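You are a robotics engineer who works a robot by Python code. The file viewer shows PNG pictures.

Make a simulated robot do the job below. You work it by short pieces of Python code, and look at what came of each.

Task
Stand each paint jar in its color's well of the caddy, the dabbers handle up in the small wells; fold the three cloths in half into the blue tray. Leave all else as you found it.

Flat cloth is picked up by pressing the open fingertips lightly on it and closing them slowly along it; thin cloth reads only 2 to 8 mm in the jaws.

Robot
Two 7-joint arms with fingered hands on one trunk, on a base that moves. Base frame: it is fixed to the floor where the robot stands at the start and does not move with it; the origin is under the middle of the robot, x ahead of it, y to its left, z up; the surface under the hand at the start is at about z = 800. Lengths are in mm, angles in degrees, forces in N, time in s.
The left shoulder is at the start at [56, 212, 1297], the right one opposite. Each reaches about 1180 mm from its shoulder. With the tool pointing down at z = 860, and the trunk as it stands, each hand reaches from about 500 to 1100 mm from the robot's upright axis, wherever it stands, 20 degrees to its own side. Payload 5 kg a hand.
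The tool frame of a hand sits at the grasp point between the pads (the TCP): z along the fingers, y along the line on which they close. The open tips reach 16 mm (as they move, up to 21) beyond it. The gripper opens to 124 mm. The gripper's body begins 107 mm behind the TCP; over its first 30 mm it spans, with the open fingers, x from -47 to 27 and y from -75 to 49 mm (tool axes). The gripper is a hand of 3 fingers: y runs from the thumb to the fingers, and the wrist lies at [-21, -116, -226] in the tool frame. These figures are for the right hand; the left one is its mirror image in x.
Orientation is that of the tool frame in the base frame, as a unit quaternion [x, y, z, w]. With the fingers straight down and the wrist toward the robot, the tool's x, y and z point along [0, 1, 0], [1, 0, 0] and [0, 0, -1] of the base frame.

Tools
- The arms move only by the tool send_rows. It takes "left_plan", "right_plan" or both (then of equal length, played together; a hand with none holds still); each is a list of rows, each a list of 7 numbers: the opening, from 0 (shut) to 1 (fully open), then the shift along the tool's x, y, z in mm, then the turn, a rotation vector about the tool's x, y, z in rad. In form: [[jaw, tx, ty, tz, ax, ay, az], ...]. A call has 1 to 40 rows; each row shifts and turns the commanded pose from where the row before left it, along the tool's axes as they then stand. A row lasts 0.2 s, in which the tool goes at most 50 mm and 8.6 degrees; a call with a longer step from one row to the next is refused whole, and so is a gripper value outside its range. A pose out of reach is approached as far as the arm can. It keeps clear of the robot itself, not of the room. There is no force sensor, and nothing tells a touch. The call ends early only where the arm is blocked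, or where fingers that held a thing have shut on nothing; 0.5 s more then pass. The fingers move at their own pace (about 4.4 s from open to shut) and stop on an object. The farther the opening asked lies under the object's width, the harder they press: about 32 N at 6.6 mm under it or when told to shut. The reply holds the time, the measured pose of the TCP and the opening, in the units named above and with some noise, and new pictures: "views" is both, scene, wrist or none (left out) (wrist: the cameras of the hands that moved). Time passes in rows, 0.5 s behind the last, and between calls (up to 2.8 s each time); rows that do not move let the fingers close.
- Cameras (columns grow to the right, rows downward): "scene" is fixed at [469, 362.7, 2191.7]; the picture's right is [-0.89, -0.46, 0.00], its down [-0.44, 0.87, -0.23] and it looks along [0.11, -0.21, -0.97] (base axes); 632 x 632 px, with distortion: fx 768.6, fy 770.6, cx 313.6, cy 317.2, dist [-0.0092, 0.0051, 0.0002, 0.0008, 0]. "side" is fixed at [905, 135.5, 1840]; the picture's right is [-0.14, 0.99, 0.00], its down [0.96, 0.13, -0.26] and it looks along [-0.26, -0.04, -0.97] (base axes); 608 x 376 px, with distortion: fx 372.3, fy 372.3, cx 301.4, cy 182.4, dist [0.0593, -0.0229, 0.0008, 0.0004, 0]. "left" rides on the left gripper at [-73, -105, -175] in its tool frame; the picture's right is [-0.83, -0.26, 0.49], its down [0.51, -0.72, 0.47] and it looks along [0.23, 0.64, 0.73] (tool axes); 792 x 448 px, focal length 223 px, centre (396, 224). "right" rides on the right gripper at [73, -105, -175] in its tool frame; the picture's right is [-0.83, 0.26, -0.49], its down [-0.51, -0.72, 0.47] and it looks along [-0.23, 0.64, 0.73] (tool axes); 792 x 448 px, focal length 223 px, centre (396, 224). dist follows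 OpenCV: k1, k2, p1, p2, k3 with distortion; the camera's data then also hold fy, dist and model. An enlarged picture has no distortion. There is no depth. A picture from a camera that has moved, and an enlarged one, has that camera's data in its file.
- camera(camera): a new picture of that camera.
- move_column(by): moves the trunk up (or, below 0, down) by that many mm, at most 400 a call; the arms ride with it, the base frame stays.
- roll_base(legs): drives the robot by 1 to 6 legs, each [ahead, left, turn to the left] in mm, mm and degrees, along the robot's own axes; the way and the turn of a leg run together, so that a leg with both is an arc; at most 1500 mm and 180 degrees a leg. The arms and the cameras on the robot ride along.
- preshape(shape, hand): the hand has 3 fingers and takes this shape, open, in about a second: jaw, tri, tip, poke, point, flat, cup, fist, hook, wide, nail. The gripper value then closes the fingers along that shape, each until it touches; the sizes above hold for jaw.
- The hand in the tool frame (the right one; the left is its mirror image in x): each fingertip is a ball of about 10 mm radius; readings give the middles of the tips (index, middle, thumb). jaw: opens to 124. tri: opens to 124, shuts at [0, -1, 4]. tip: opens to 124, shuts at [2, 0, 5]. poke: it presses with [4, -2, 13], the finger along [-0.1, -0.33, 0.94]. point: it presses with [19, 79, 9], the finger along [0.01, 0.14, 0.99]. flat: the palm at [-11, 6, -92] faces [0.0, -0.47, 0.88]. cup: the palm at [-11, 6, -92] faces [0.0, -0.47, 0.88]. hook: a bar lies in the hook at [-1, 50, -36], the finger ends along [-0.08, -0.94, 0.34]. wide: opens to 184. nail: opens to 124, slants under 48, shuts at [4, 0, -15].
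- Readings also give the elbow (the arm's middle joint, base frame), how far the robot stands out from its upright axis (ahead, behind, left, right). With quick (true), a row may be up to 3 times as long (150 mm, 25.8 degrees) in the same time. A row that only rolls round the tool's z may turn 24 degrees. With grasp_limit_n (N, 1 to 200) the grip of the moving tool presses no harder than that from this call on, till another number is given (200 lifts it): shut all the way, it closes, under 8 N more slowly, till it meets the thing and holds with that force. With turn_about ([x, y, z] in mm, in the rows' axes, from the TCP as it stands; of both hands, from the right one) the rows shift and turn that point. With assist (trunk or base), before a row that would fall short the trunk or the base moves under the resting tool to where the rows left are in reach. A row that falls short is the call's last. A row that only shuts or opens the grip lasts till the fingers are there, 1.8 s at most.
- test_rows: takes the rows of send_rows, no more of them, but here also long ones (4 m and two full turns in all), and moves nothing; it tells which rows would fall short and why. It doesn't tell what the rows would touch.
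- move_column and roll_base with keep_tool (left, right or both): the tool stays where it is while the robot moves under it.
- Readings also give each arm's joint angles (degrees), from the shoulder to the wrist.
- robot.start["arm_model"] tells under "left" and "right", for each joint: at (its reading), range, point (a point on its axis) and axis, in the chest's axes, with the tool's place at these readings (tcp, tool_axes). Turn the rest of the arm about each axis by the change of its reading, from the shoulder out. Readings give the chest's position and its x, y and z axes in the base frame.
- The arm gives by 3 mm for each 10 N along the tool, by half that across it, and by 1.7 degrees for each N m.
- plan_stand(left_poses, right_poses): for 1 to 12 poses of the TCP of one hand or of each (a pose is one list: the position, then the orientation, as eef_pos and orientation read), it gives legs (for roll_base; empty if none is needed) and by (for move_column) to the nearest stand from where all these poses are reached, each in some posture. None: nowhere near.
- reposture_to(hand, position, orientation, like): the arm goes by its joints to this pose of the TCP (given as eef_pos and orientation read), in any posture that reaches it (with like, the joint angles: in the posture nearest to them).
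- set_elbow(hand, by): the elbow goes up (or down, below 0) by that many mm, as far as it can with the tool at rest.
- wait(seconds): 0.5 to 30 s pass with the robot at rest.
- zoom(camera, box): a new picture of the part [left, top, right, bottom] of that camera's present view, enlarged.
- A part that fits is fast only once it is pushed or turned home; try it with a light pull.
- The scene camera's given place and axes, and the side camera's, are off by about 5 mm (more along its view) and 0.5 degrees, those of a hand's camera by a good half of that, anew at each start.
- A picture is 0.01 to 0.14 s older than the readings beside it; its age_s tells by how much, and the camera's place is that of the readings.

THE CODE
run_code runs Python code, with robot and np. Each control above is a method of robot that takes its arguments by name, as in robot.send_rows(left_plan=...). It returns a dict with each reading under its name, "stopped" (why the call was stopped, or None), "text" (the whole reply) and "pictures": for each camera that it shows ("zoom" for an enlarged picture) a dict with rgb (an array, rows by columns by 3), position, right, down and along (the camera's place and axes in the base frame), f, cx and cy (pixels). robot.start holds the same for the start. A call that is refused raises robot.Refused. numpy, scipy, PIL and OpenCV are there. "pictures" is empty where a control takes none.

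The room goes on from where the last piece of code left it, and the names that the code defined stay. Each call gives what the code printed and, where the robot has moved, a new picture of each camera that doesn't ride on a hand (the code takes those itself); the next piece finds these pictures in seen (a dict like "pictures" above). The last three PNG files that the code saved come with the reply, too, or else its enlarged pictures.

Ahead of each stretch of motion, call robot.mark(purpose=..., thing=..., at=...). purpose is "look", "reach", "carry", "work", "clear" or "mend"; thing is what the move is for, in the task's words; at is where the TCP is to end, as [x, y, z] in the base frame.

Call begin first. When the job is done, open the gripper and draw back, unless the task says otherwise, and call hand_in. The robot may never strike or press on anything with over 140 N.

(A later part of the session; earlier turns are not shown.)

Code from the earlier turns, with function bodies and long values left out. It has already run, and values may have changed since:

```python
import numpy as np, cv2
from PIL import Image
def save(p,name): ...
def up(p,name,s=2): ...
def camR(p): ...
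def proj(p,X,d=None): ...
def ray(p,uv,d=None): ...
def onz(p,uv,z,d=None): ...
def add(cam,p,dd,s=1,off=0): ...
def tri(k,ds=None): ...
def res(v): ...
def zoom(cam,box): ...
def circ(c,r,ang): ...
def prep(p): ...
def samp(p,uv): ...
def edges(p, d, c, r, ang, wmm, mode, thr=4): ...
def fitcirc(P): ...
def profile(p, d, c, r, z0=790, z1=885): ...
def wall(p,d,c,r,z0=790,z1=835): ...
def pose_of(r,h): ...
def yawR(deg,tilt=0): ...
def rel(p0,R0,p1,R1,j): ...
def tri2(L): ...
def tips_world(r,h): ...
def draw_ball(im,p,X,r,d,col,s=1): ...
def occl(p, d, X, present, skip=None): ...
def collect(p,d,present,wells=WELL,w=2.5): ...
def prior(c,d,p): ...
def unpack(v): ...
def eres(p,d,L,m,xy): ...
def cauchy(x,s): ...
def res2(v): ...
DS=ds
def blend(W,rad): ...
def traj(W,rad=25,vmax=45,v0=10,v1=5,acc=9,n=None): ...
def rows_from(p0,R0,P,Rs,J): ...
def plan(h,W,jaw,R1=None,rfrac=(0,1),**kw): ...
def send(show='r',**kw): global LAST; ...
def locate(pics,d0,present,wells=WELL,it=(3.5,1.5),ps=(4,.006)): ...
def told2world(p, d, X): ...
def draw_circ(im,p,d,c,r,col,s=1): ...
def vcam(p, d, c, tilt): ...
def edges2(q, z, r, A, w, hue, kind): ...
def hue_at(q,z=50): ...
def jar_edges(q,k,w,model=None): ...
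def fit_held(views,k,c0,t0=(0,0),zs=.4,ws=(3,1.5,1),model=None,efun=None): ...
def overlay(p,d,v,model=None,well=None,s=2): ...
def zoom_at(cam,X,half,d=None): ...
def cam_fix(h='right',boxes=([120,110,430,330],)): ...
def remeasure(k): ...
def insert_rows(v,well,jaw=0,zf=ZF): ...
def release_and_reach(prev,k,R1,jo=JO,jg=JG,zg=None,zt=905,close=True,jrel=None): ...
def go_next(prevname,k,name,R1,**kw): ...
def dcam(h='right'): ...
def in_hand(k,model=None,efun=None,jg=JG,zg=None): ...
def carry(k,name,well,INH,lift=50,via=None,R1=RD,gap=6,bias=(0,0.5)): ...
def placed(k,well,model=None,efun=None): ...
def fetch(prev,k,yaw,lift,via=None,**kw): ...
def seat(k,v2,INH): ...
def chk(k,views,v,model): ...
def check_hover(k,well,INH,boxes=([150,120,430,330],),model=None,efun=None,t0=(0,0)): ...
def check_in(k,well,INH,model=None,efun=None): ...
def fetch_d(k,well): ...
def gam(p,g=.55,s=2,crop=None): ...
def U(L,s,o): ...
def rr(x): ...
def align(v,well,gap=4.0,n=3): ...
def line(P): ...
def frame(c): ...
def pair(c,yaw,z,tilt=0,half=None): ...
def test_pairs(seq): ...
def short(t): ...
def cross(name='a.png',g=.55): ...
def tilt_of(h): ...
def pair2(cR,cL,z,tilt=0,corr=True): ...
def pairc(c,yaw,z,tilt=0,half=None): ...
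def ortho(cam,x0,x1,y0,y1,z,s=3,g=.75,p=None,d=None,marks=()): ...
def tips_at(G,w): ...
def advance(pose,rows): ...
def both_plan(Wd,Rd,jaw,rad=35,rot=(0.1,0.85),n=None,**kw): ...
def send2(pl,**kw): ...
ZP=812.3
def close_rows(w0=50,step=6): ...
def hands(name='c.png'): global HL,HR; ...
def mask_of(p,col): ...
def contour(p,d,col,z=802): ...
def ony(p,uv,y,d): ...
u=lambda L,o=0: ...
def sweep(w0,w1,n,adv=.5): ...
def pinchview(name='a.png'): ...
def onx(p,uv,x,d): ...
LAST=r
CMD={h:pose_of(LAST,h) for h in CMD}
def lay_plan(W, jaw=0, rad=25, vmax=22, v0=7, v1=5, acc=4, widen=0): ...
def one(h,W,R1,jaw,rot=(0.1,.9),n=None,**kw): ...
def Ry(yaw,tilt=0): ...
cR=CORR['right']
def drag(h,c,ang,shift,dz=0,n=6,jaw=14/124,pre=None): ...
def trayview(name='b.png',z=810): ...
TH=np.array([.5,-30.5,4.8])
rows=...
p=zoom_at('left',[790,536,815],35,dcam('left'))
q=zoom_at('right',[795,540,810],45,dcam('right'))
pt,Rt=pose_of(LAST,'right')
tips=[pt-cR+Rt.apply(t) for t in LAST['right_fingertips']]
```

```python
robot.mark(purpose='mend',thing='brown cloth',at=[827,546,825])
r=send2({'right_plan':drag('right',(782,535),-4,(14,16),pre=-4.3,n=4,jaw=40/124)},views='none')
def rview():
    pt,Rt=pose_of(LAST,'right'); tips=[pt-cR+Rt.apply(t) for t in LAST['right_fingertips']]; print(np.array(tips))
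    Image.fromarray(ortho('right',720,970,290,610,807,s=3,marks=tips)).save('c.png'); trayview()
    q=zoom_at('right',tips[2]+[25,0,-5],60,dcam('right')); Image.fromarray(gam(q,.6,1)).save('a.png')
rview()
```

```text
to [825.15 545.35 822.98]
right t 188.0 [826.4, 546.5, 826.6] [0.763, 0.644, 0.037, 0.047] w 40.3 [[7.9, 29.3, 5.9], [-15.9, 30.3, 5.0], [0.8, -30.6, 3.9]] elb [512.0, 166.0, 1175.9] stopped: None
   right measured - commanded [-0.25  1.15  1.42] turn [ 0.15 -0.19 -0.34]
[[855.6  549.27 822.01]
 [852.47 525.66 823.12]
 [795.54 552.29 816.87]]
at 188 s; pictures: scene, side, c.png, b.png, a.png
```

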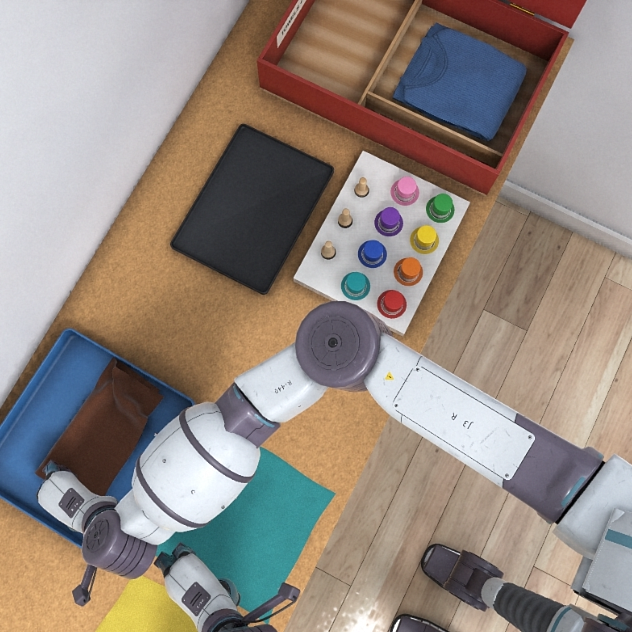

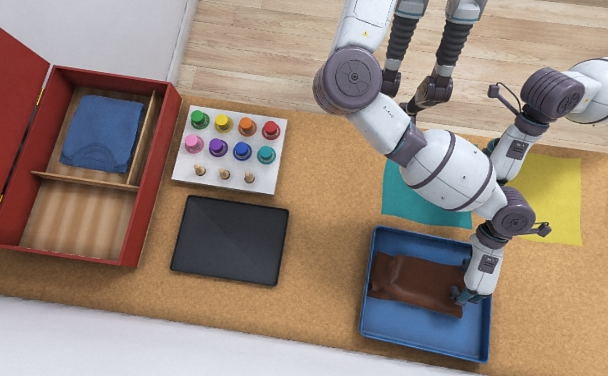

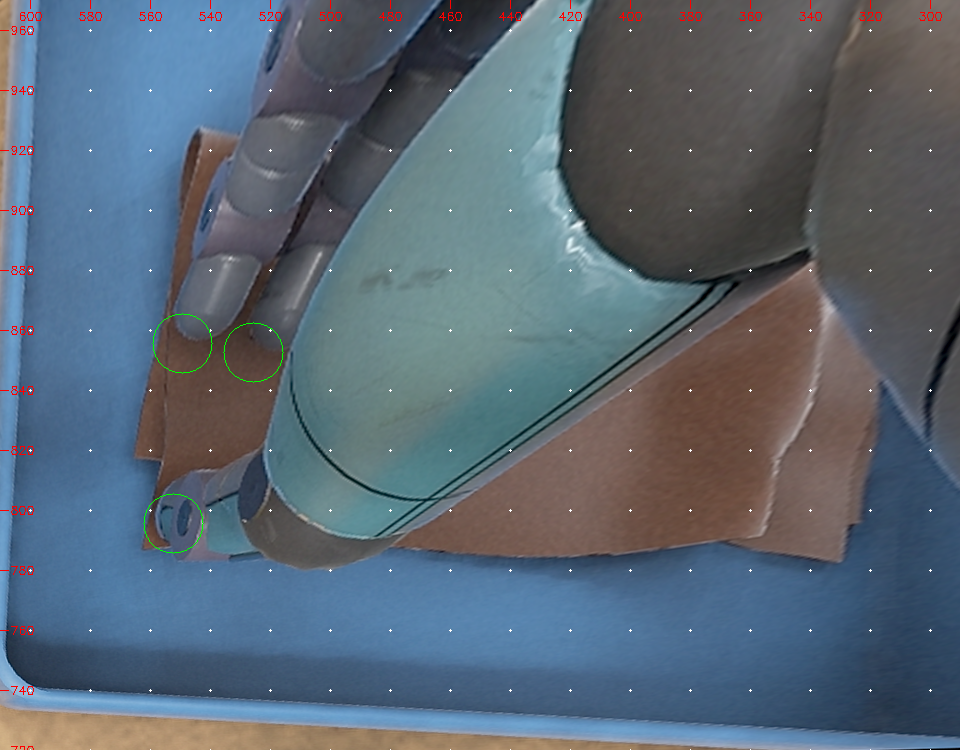

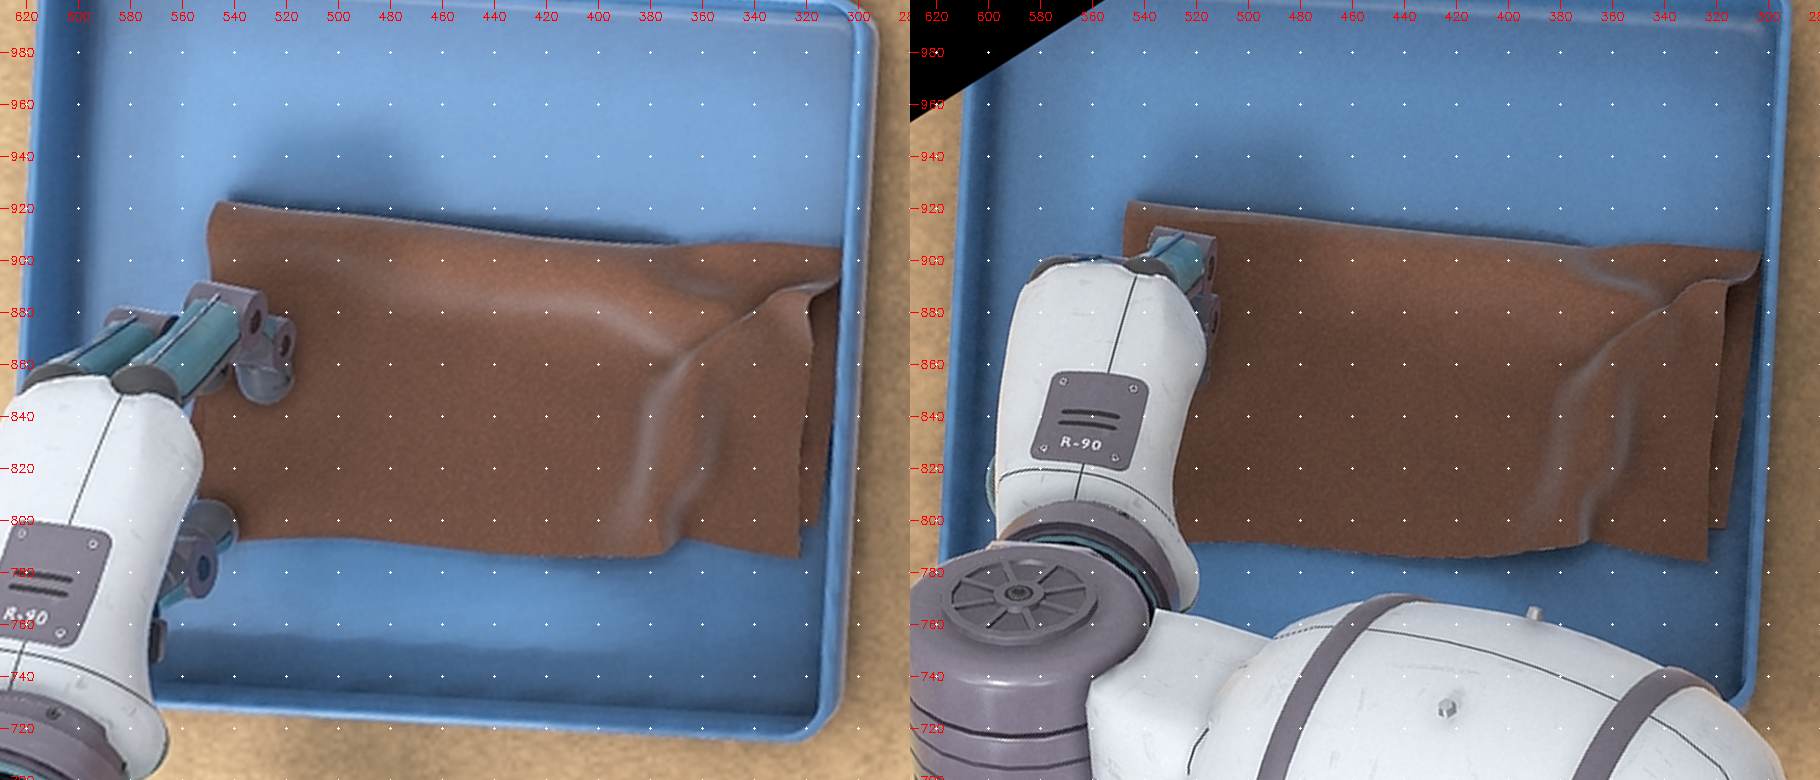

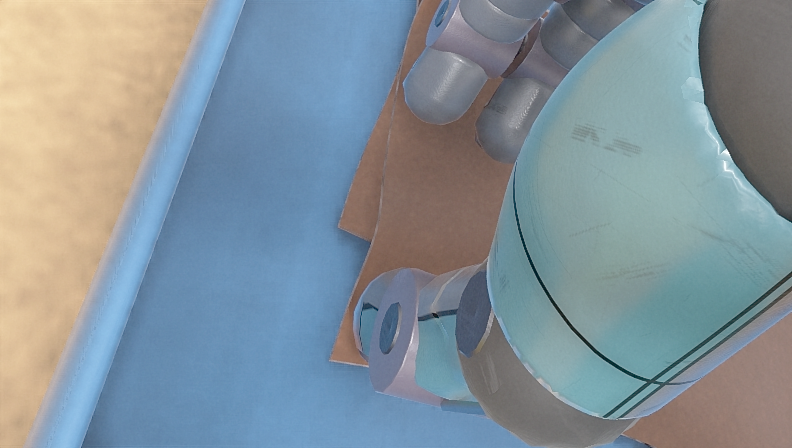

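```python
robot.mark(purpose='mend',thing='brown cloth',at=[848,553,825])
r=send2({'right_plan':drag('right',(795.5,551),-2,(22,8),dz=.6,n=5,jaw=40/124)},views='none')
rview()
```

```text
to [846.93 552.32 823.58]
right t 189.5 [847.3, 553.7, 826.6] [0.775, 0.63, 0.037, 0.046] w 41.0 [[7.9, 29.3, 5.9], [-15.9, 30.3, 5.0], [0.7, -31.9, 3.9]] elb [514.9, 185.9, 1174.0] stopped: None
   right measured - commanded [-1.13  1.38  0.82] turn [ 0.23 -0.01 -0.22]
[[876.58 555.35 821.99]
 [872.58 531.87 823.01]
 [815.38 560.76 816.77]]
at 189 s; pictures: scene, side, c.png, b.png, a.png
```

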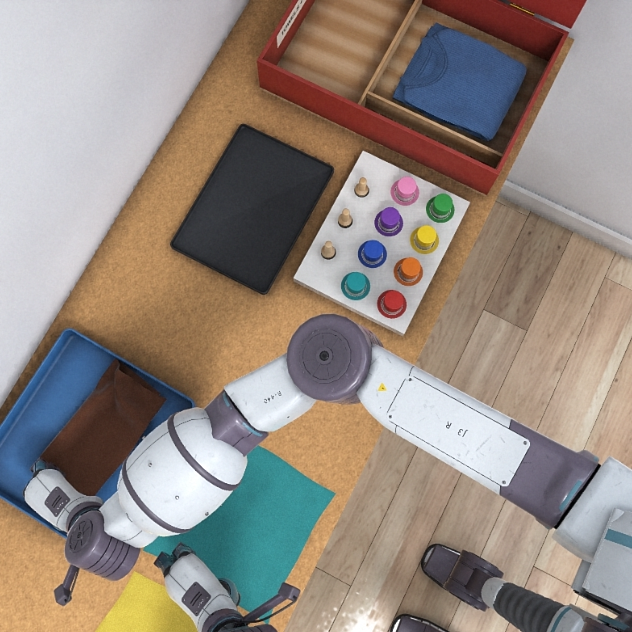

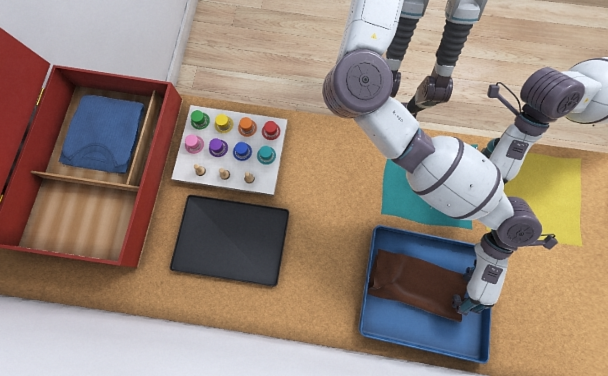

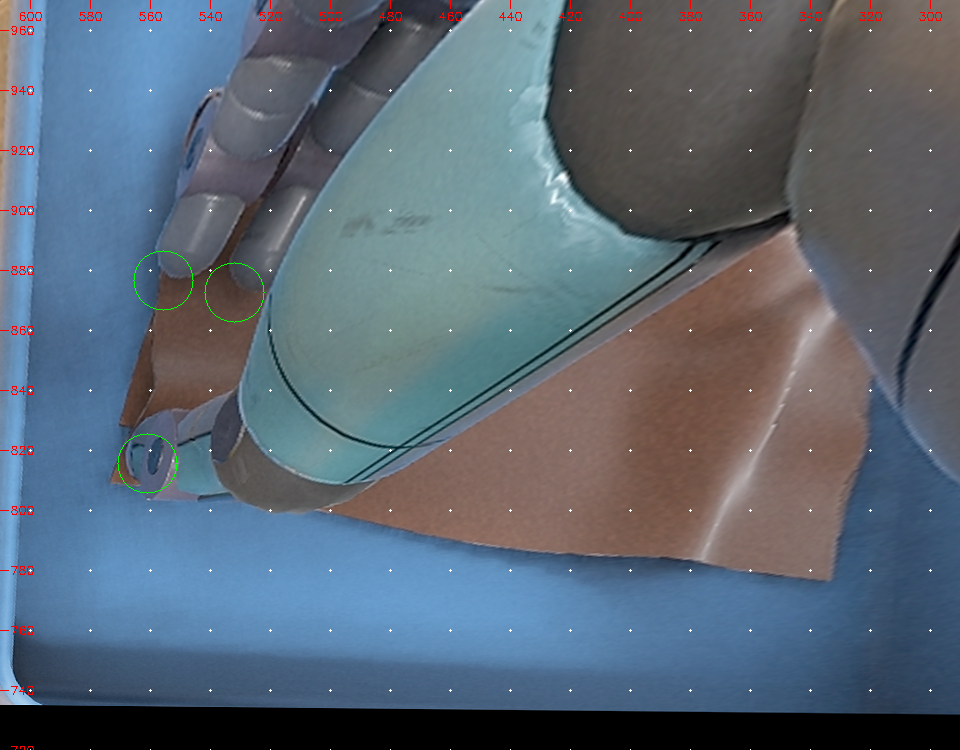

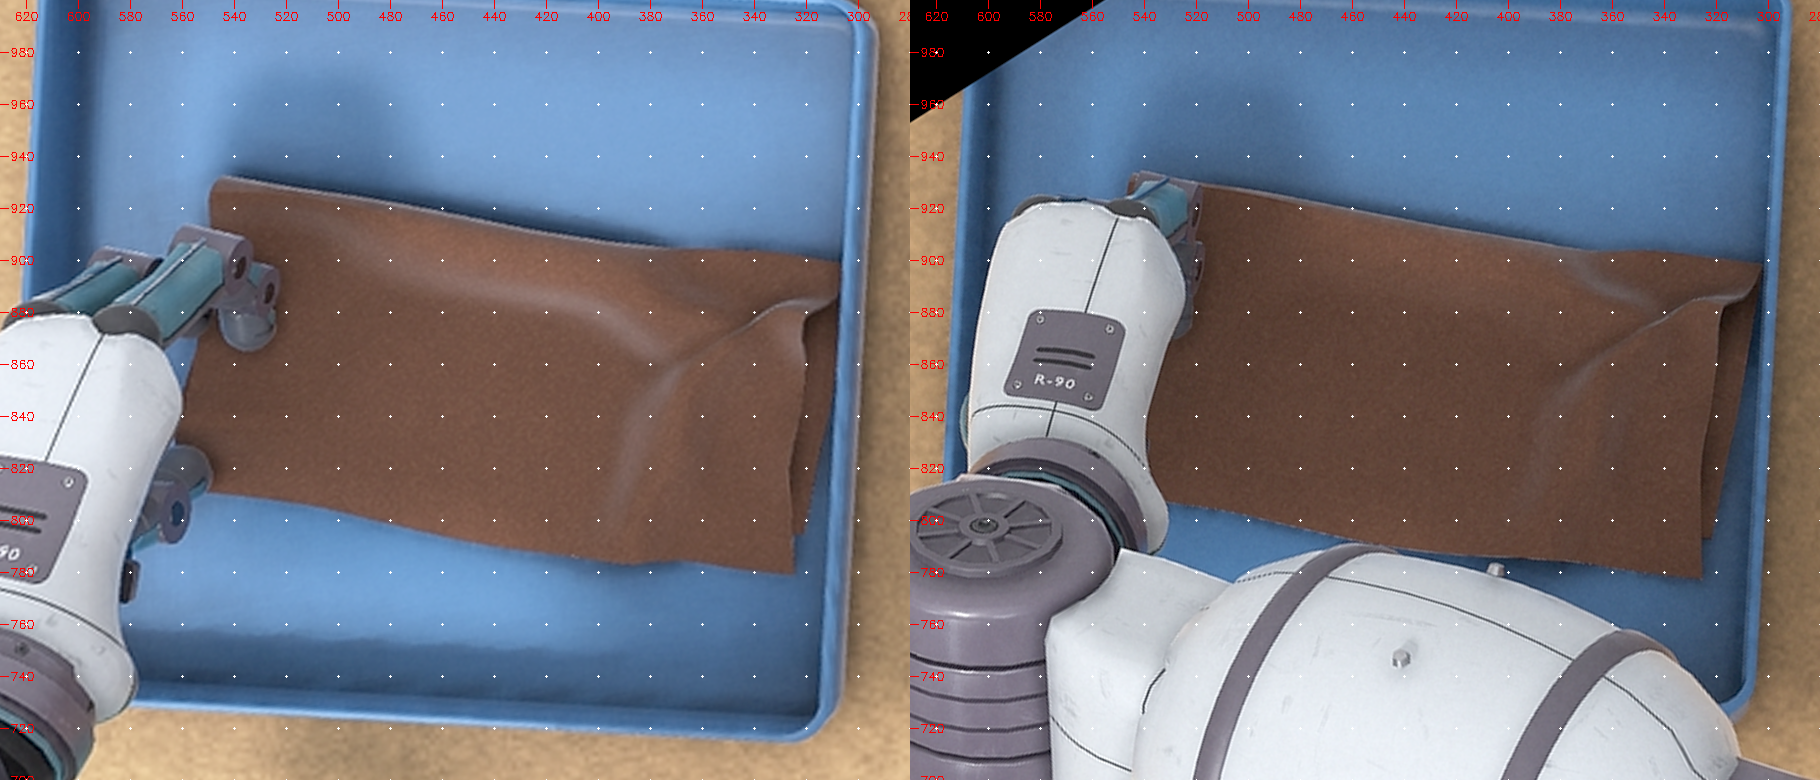

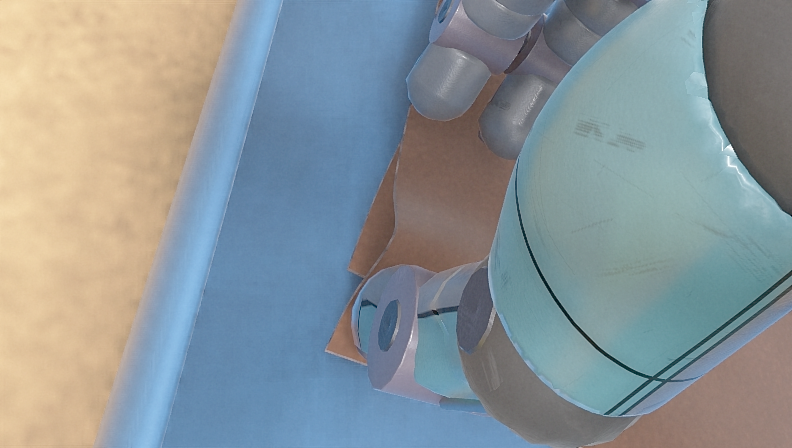

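```python
a=ortho('scene',400,720,300,620,802,s=2.6); Image.fromarray(a).save('a.png')
W0=57; TB={'left':-.3,'right':.2}
tg=pair2((557,357),(563,547),ZP)
print(tg['left'][0],tg['right'][0])
pR=CMD['right'][0]
Wd={'right':[pR+[0,0,30],np.array([820,480,885.]),np.array([650,365,890.]),tg['right'][0]+[0,0,55],tg['right'][0]+[0,0,12]],
    'left':[tg['left'][0]+[0,0,60],tg['left'][0]+[0,0,12]]}
pl=both_plan(Wd,{h:tg[h][1] for h in tg},lambda h,i,P:(40 if (h=='right' and i<2) else W0)/124,rad=25,rot=(.12,.8),v0=6,v1=6,acc=7,vmax=42)
for h in ('left','right'):
    pe=advance(CMD[h],pl[h+'_plan']); pl[h+'_plan']+=rows_from(*pe,[tg[h][0]+[0,0,z] for z in (7,3.5,1.2,0)],[tg[h][1]]*4,[W0/124]*4)
print(len(pl['left_plan']),short(robot.test_rows(**pl)['text']))
p=CMD['right']
for r_ in pl['right_plan']:
    p=advance(p,[r_]); print(p[0].round(0),end=' ')
```

```text
[558.5 549.  808.4] [558.5 357.  814.5]
19 every row is in reach
[848. 552. 835.] [847. 548. 851.] [840. 531. 864.] [830. 505. 875.] [811. 475. 884.] [777. 451. 886.] [743. 428. 887.] [708. 404. 888.] [674. 381. 889.] [636. 364. 887.] [600. 361. 879.] [572. 358. 871.] [559. 357. 852.] [558. 357. 836.] [558. 357. 826.] [558. 357. 822.] [558. 357. 818.] [558. 357. 816.] [558. 357. 814.]
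at 189 s; pictures: scene, side, a.png
```

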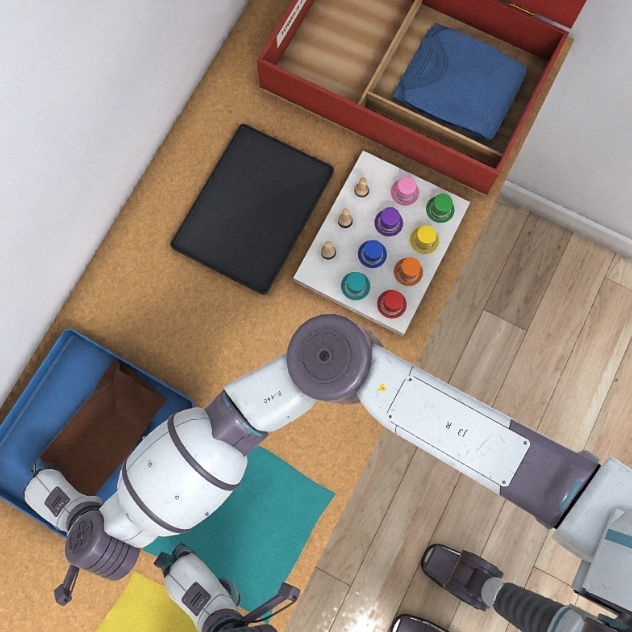

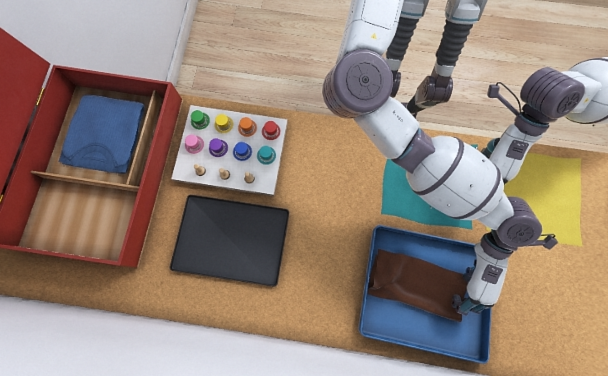

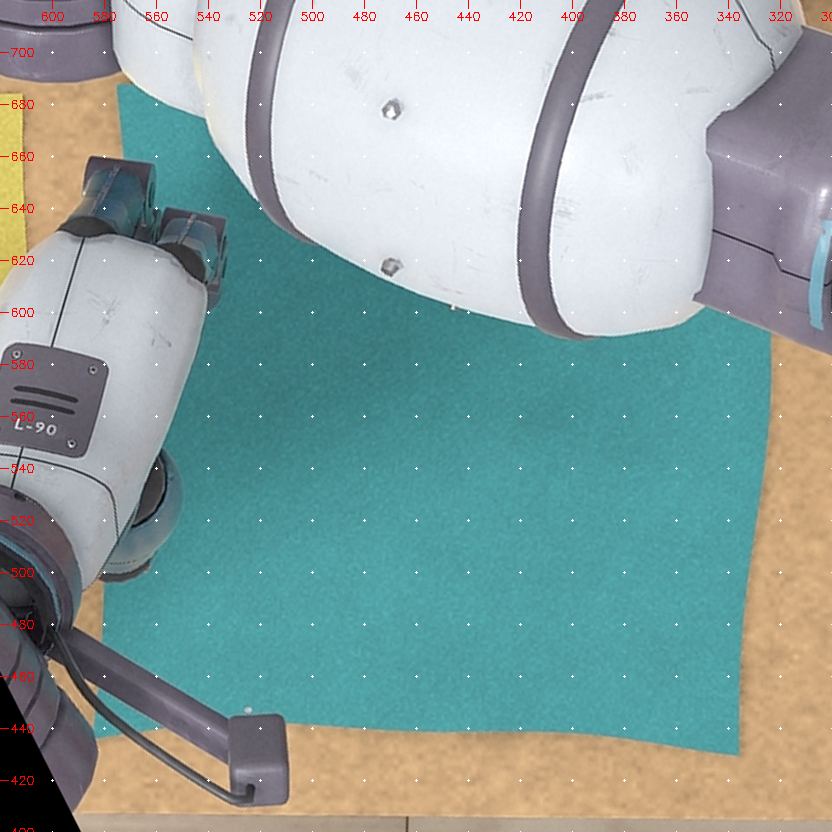

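```python
robot.mark(purpose='reach',thing='teal cloth',at=[558.5,357,814.5])
r=send2(pl,views='none')
hands(); trayview(); cross()
```

```text
left t 193.4 [558.8, 549.6, 812.7] [0.755, 0.656, 0.001, -0.001] w 58.0 [[-7.7, 39.2, 4.2], [15.5, 38.2, 4.8], [-0.2, -39.9, 3.4]] elb [238.0, 972.1, 975.1] stopped: None
right t 193.4 [558.5, 358.2, 818.3] [0.679, 0.734, 0.002, 0.004] w 54.9 [[7.4, 37.8, 5.3], [-15.5, 38.1, 5.1], [0.0, -38.8, 3.2]] elb [387.0, -84.3, 1194.0] stopped: None
   left measured - commanded [0.3 0.6 4.3] turn [-0.29  0.16  0.22]
   right measured - commanded [0.  1.2 3.8] turn [-0.28 -0.18 -0.27]
at 193 s; pictures: scene, side, c.png, b.png, a.png
```

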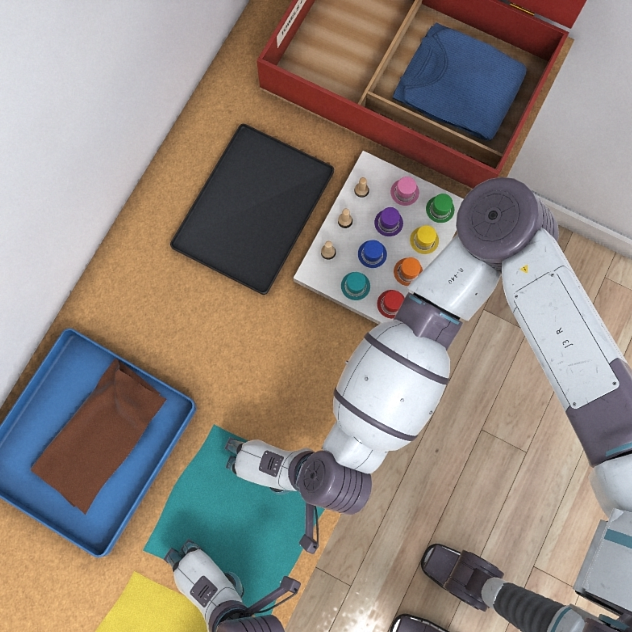

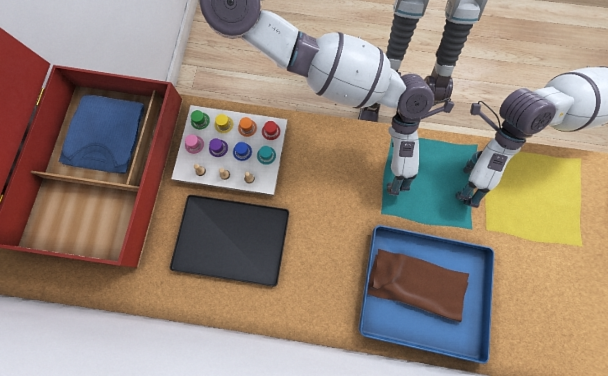

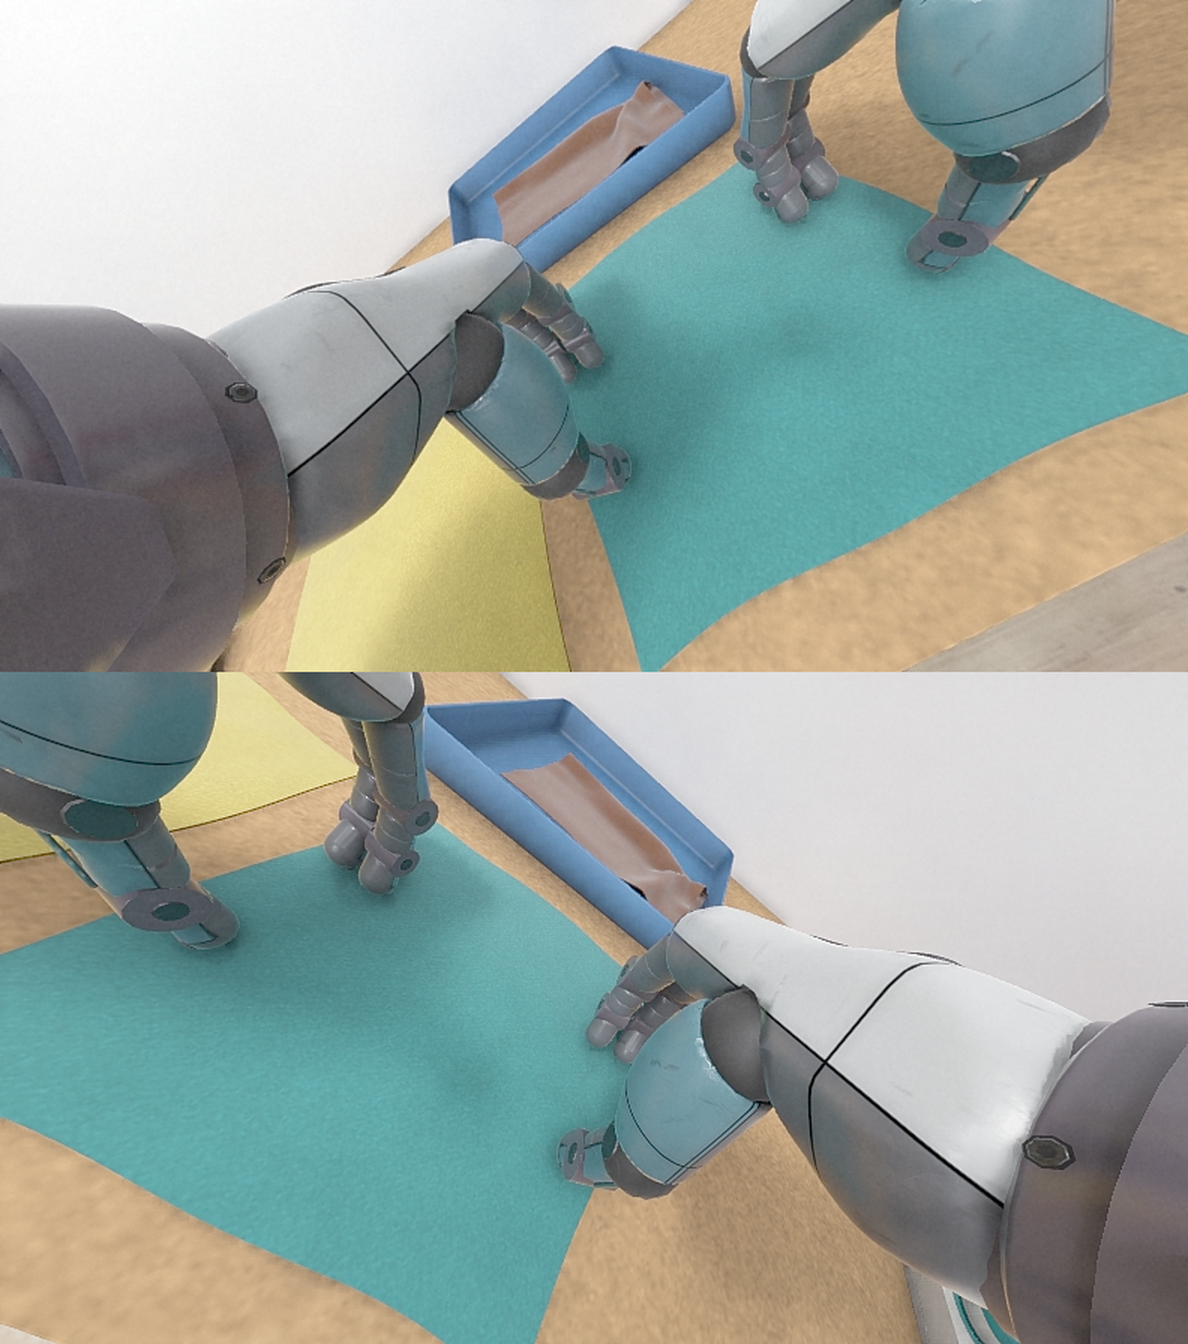

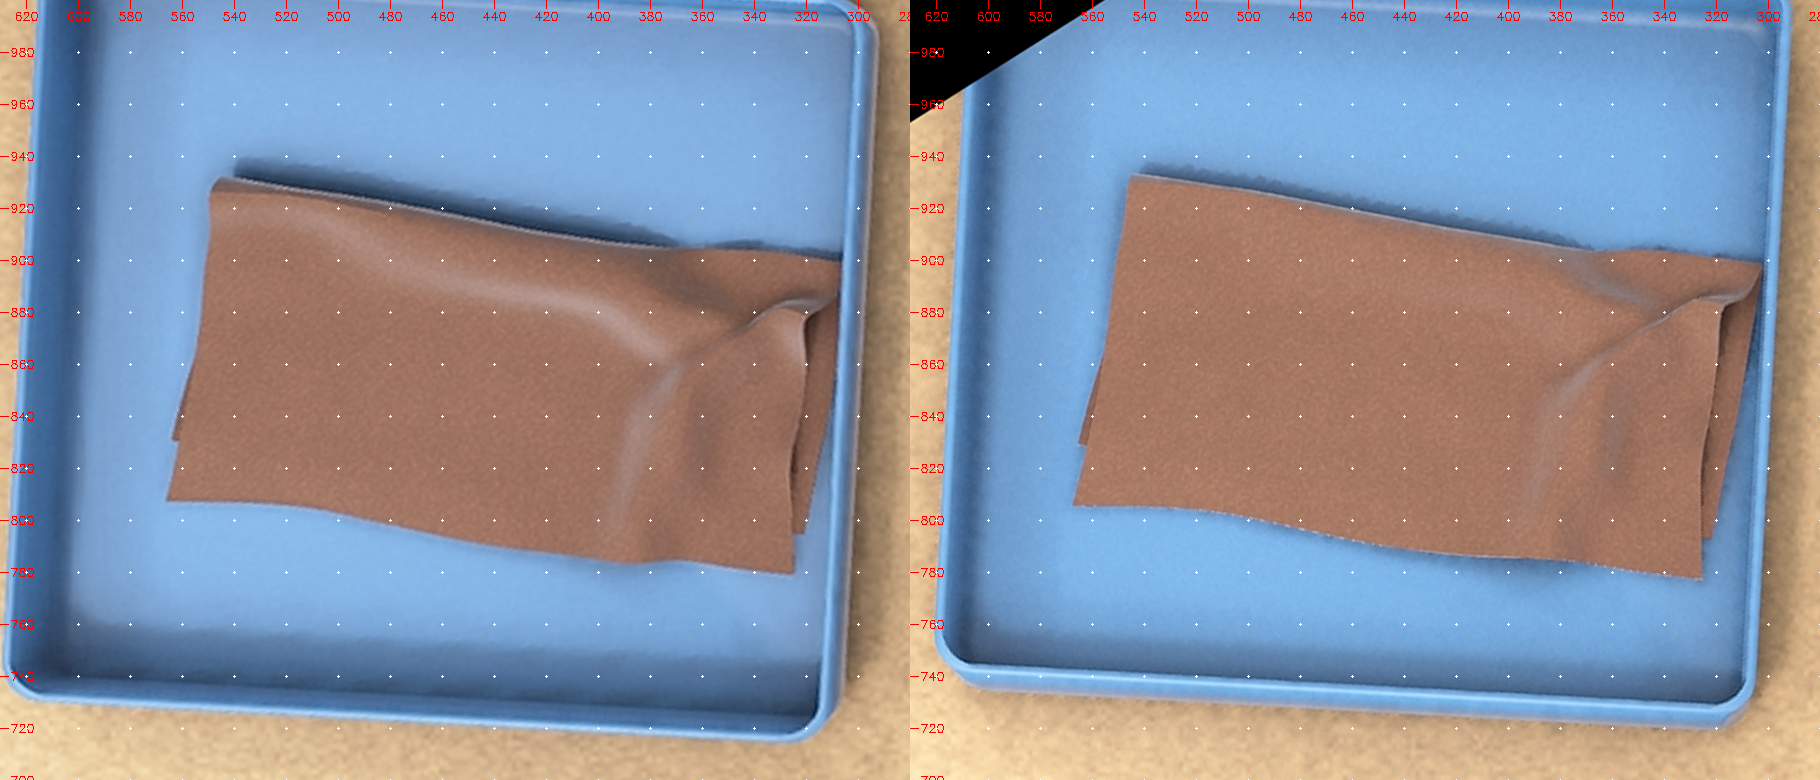

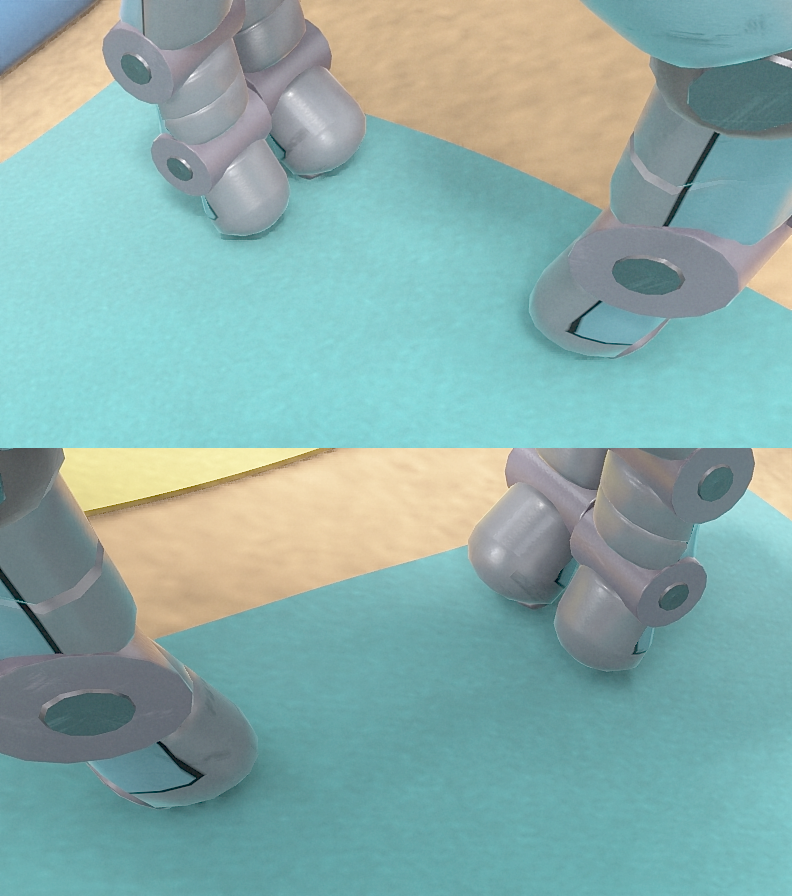

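```python
robot.mark(purpose='reach',thing='teal cloth',at=[558.5,357,814])
def closing(w0,tb=.45,dz=.5):
    rows=close_rows(w0); rows[0][3]=dz; rows[0][4]=-float(np.radians(tb)); return rows
cl={'left_plan':closing(57),'right_plan':closing(57,dz=.8)}
r=send2(cl,views='none',grasp_limit_n=10)
hands(); pinchview()
Image.fromarray(np.hstack([ortho('side',410,720,300,620,802,s=2.6),ortho('scene',410,720,300,620,802,s=2.6)])).save('b.png')
```

```text
left t 196.1 [560.8, 549.2, 811.7] [0.755, 0.656, 0.003, 0.004] w 25.4 [[-7.6, 15.3, 2.8], [16.8, 23.3, 4.0], [-0.9, -14.0, 1.1]] elb [237.2, 972.1, 973.1] stopped: None
right t 196.1 [561.4, 358.7, 817.5] [0.68, 0.733, 0.012, 0.008] w 24.4 [[9.2, 22.0, 4.3], [-15.8, 21.0, 4.1], [0.9, -11.0, 0.9]] elb [384.9, -85.0, 1191.2] stopped: None
   left measured - commanded [2.3 0.2 3.8] turn [-0.42 -0.04  0.22]
   right measured - commanded [2.9 1.7 3.8] turn [-0.98  0.27 -0.1 ]
at 196 s; pictures: scene, side, c.png, a.png, b.png
```

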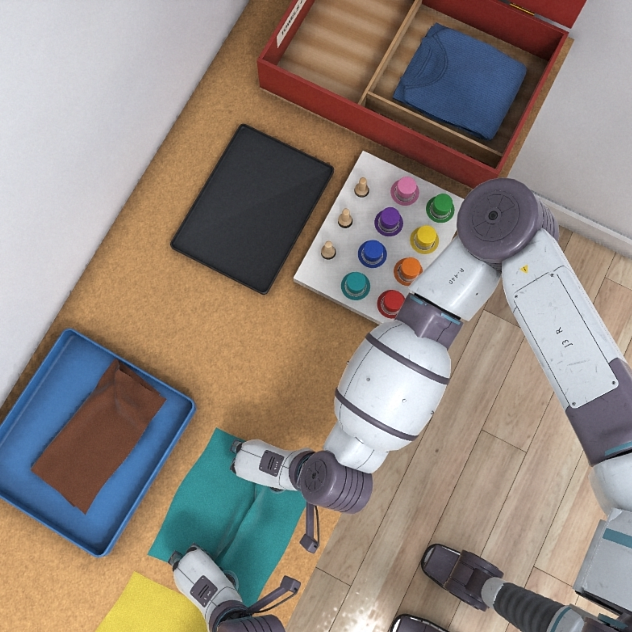

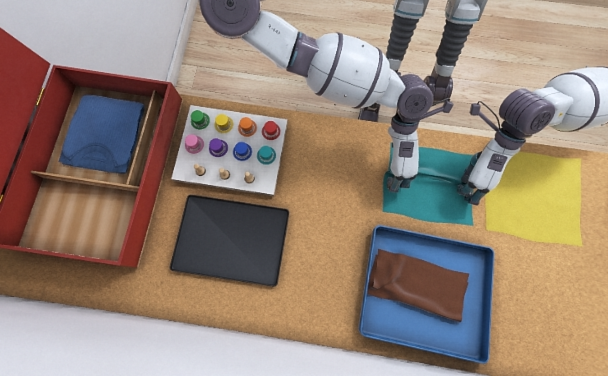

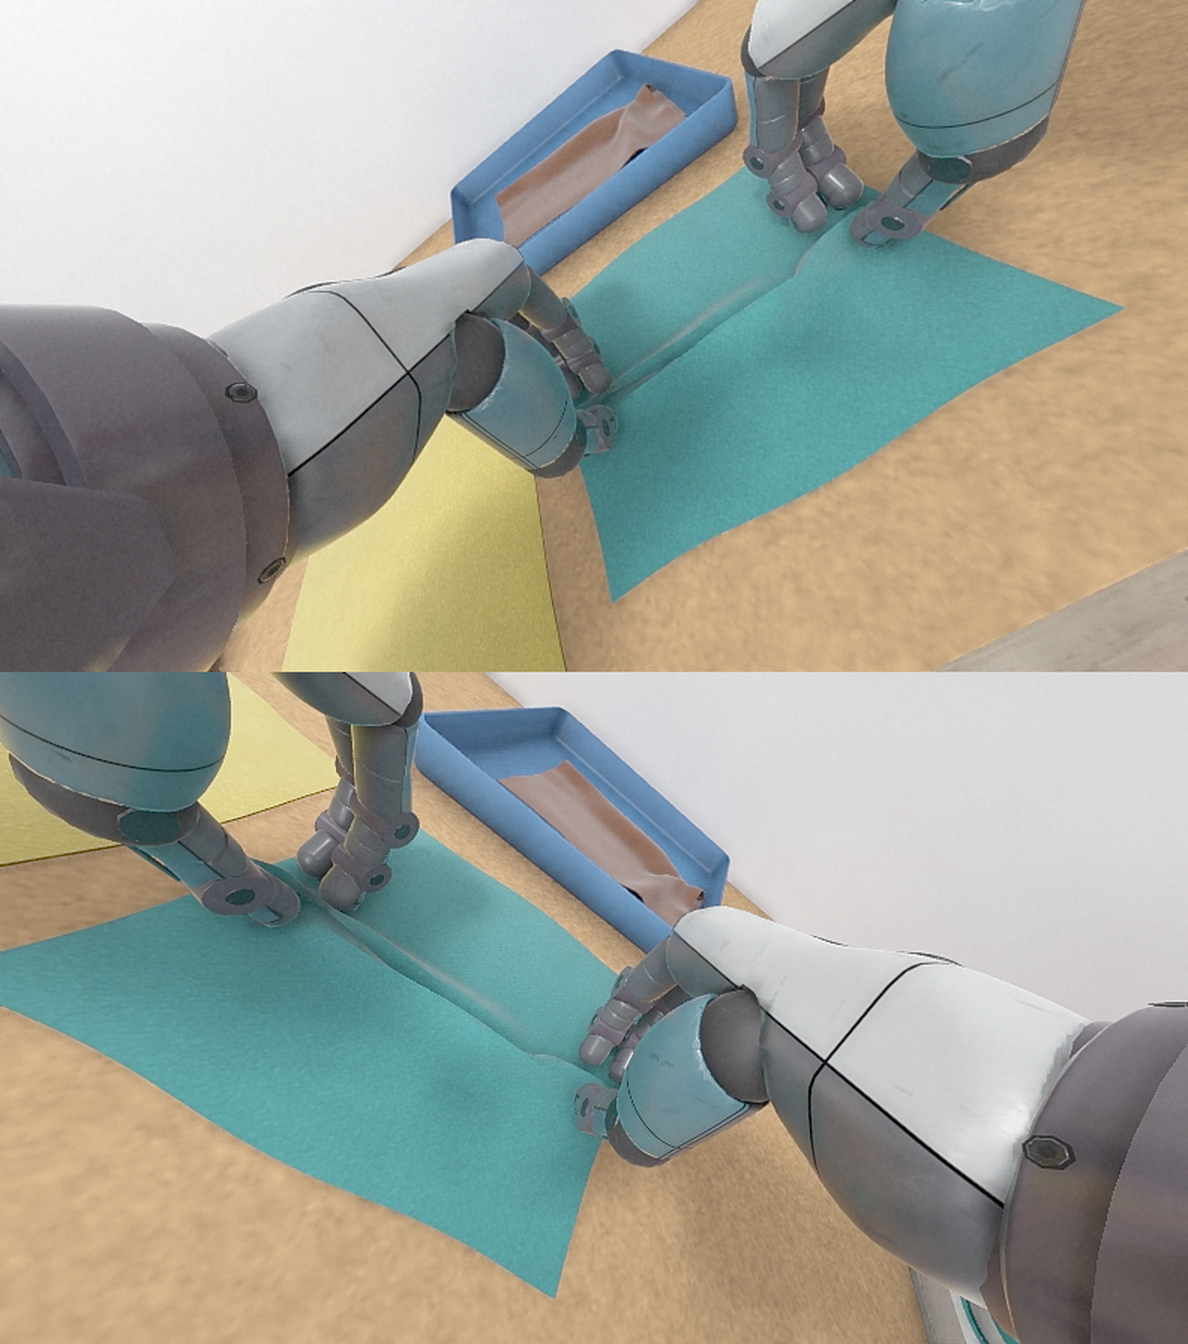

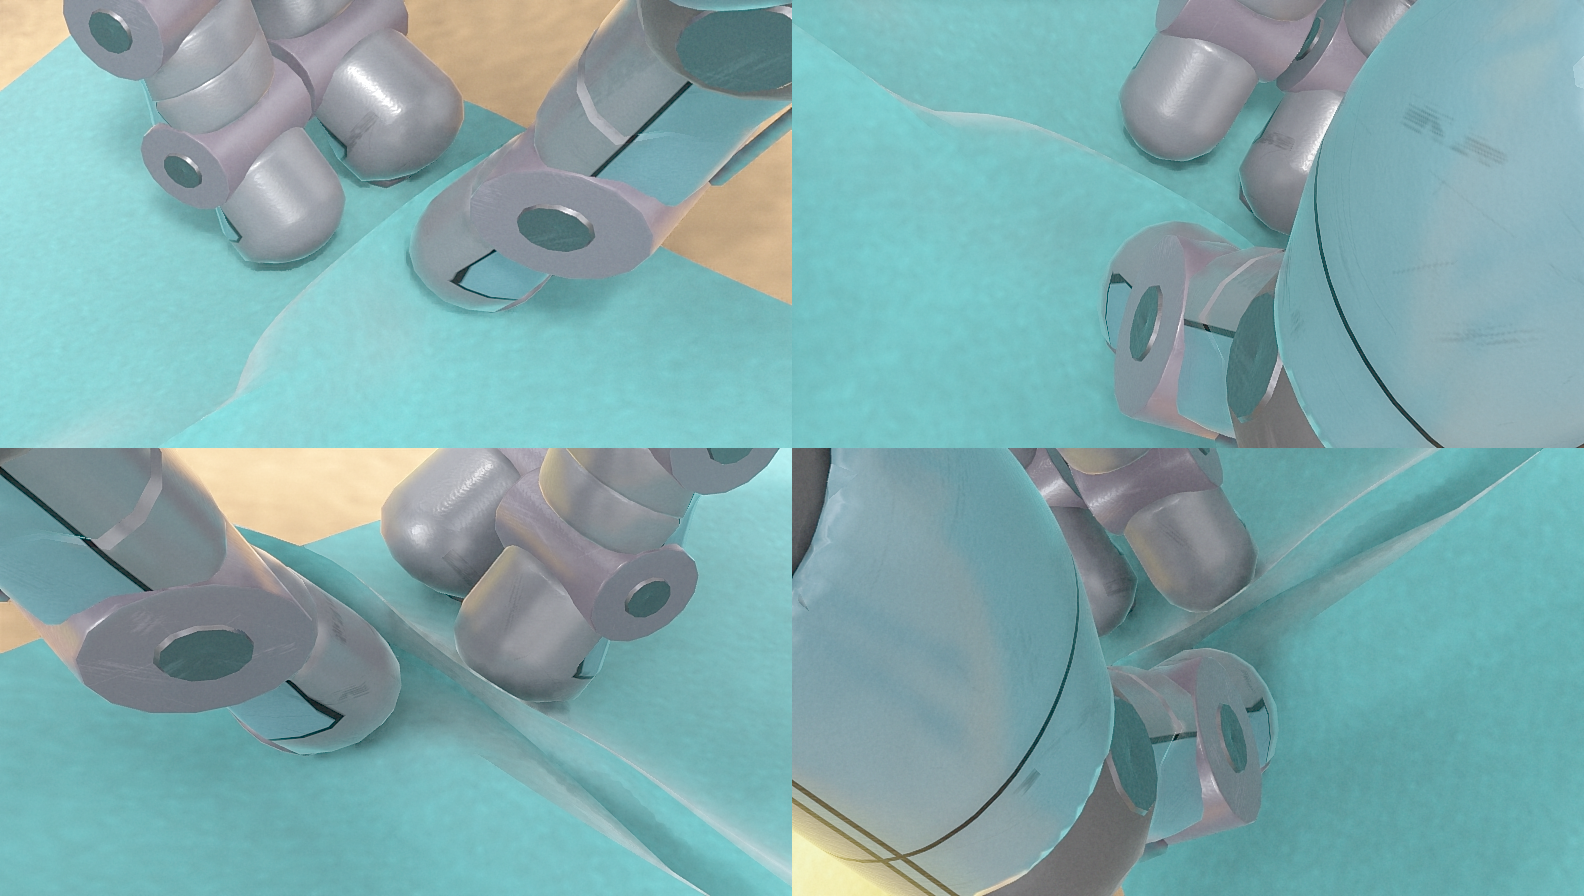

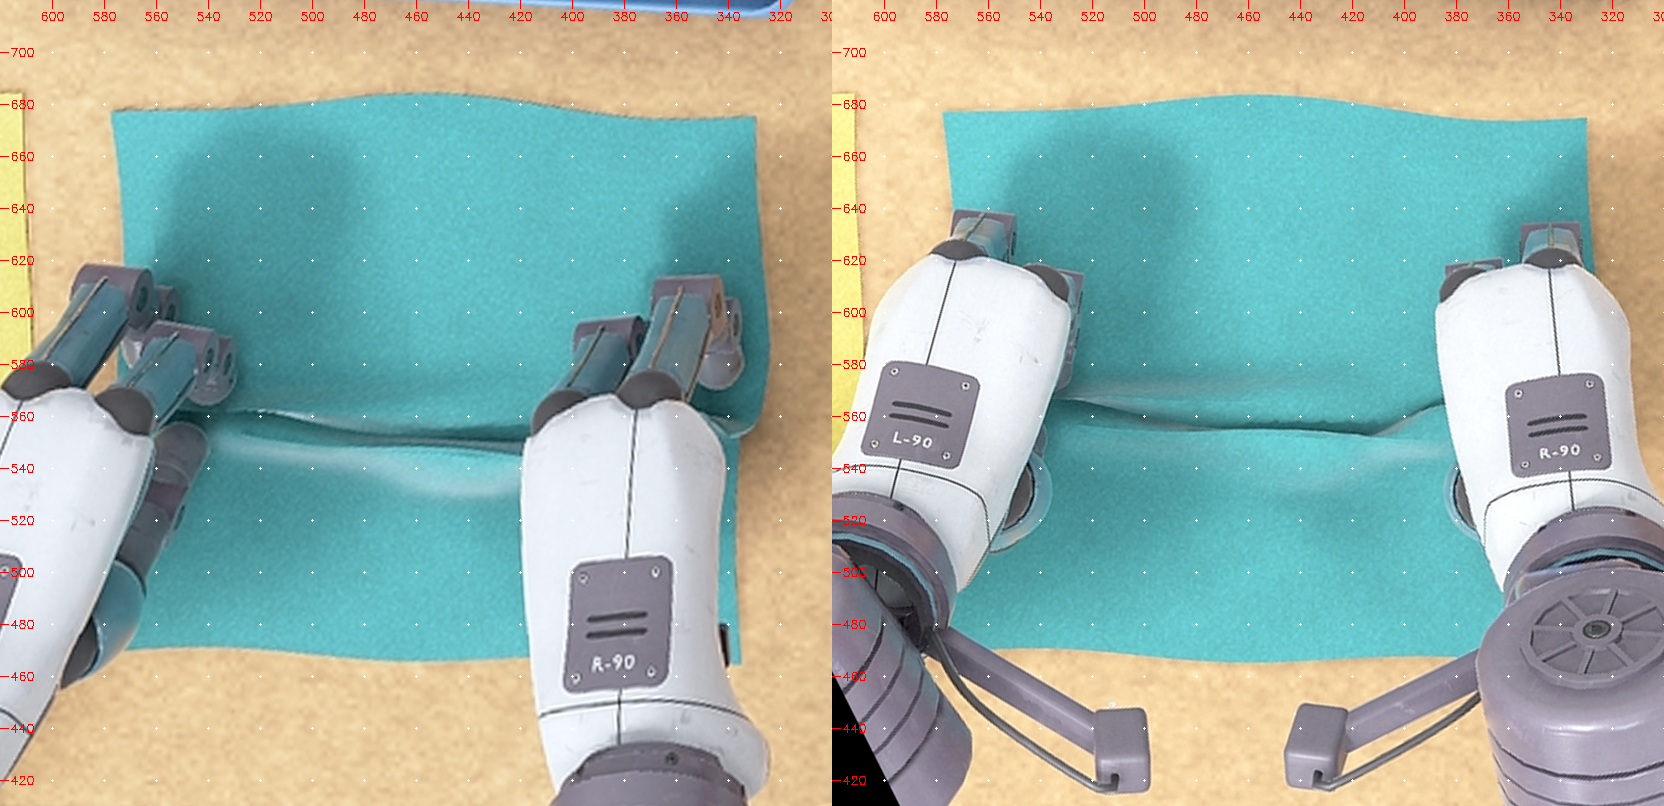

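```python
a=gam(zoom_at('side',[560,345,812],31.5,DS['D']),.6,1)
b=gam(zoom_at('side',[560,550,812],31.5,DS['D']),.6,1)
Image.fromarray(np.vstack([a,b])).resize((1216,1504),Image.LANCZOS).save('a.png')
a=gam(zoom_at('left',[562,400,812],60,dcam('left')),.9,1); b=gam(zoom_at('right',[562,515,812],60,dcam('right')),.7,1)
im=np.vstack([a,b]); g=cv2.cvtColor(im,cv2.COLOR_RGB2LAB); g[...,0]=cv2.createCLAHE(3,(4,4)).apply(g[...,0]); Image.fromarray(cv2.cvtColor(g,cv2.COLOR_LAB2RGB)).resize((1188,1344),Image.LANCZOS).save('b.png')
print(LAST['text'])
```

```text
t: 196.1
left_eef_pos: [560.8, 549.2, 811.7]
left_orientation: [0.755, 0.656, 0.003, 0.004]
left_width: 25.4
left_shape: jaw
left_fingertips: [[-7.6, 15.3, 2.8], [16.8, 23.3, 4.0], [-0.9, -14.0, 1.1]]
left_joint angles: [47.5, 42.7, -55.0, 126.6, 15.1, -80.1, 56.5]
left_elbow: [237.2, 972.1, 973.1]
right_eef_pos: [561.4, 358.7, 817.5]
right_orientation: [0.68, 0.733, 0.012, 0.008]
right_width: 24.4
right_shape: jaw
right_fingertips: [[9.2, 22.0, 4.3], [-15.8, 21.0, 4.1], [0.9, -11.0, 0.9]]
right_joint angles: [95.5, 47.7, -110.5, 127.6, -160.1, 71.2, -84.4]
right_elbow: [384.9, -85.0, 1191.2]
left joints allow a turn about the tool's z of: [250.0, -50.0]
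right joints allow a turn about the tool's z of: [300.0, -70.0]
trunk travel left (down, up): [-487.0, 77.0]
robot x, y, heading: [0.8, 458.3, -0.1]
stands out: [640.0, 260.0, 600.0, 630.0]
chest position: [36.2, 457.9, 1305.7]
chest axes: [[0.9311, 0.0003, -0.3647], [-0.0003, 1.0, 0.0001], [0.3647, 0.0, 0.9311]]
at 196 s; pictures: a.png, b.png
```

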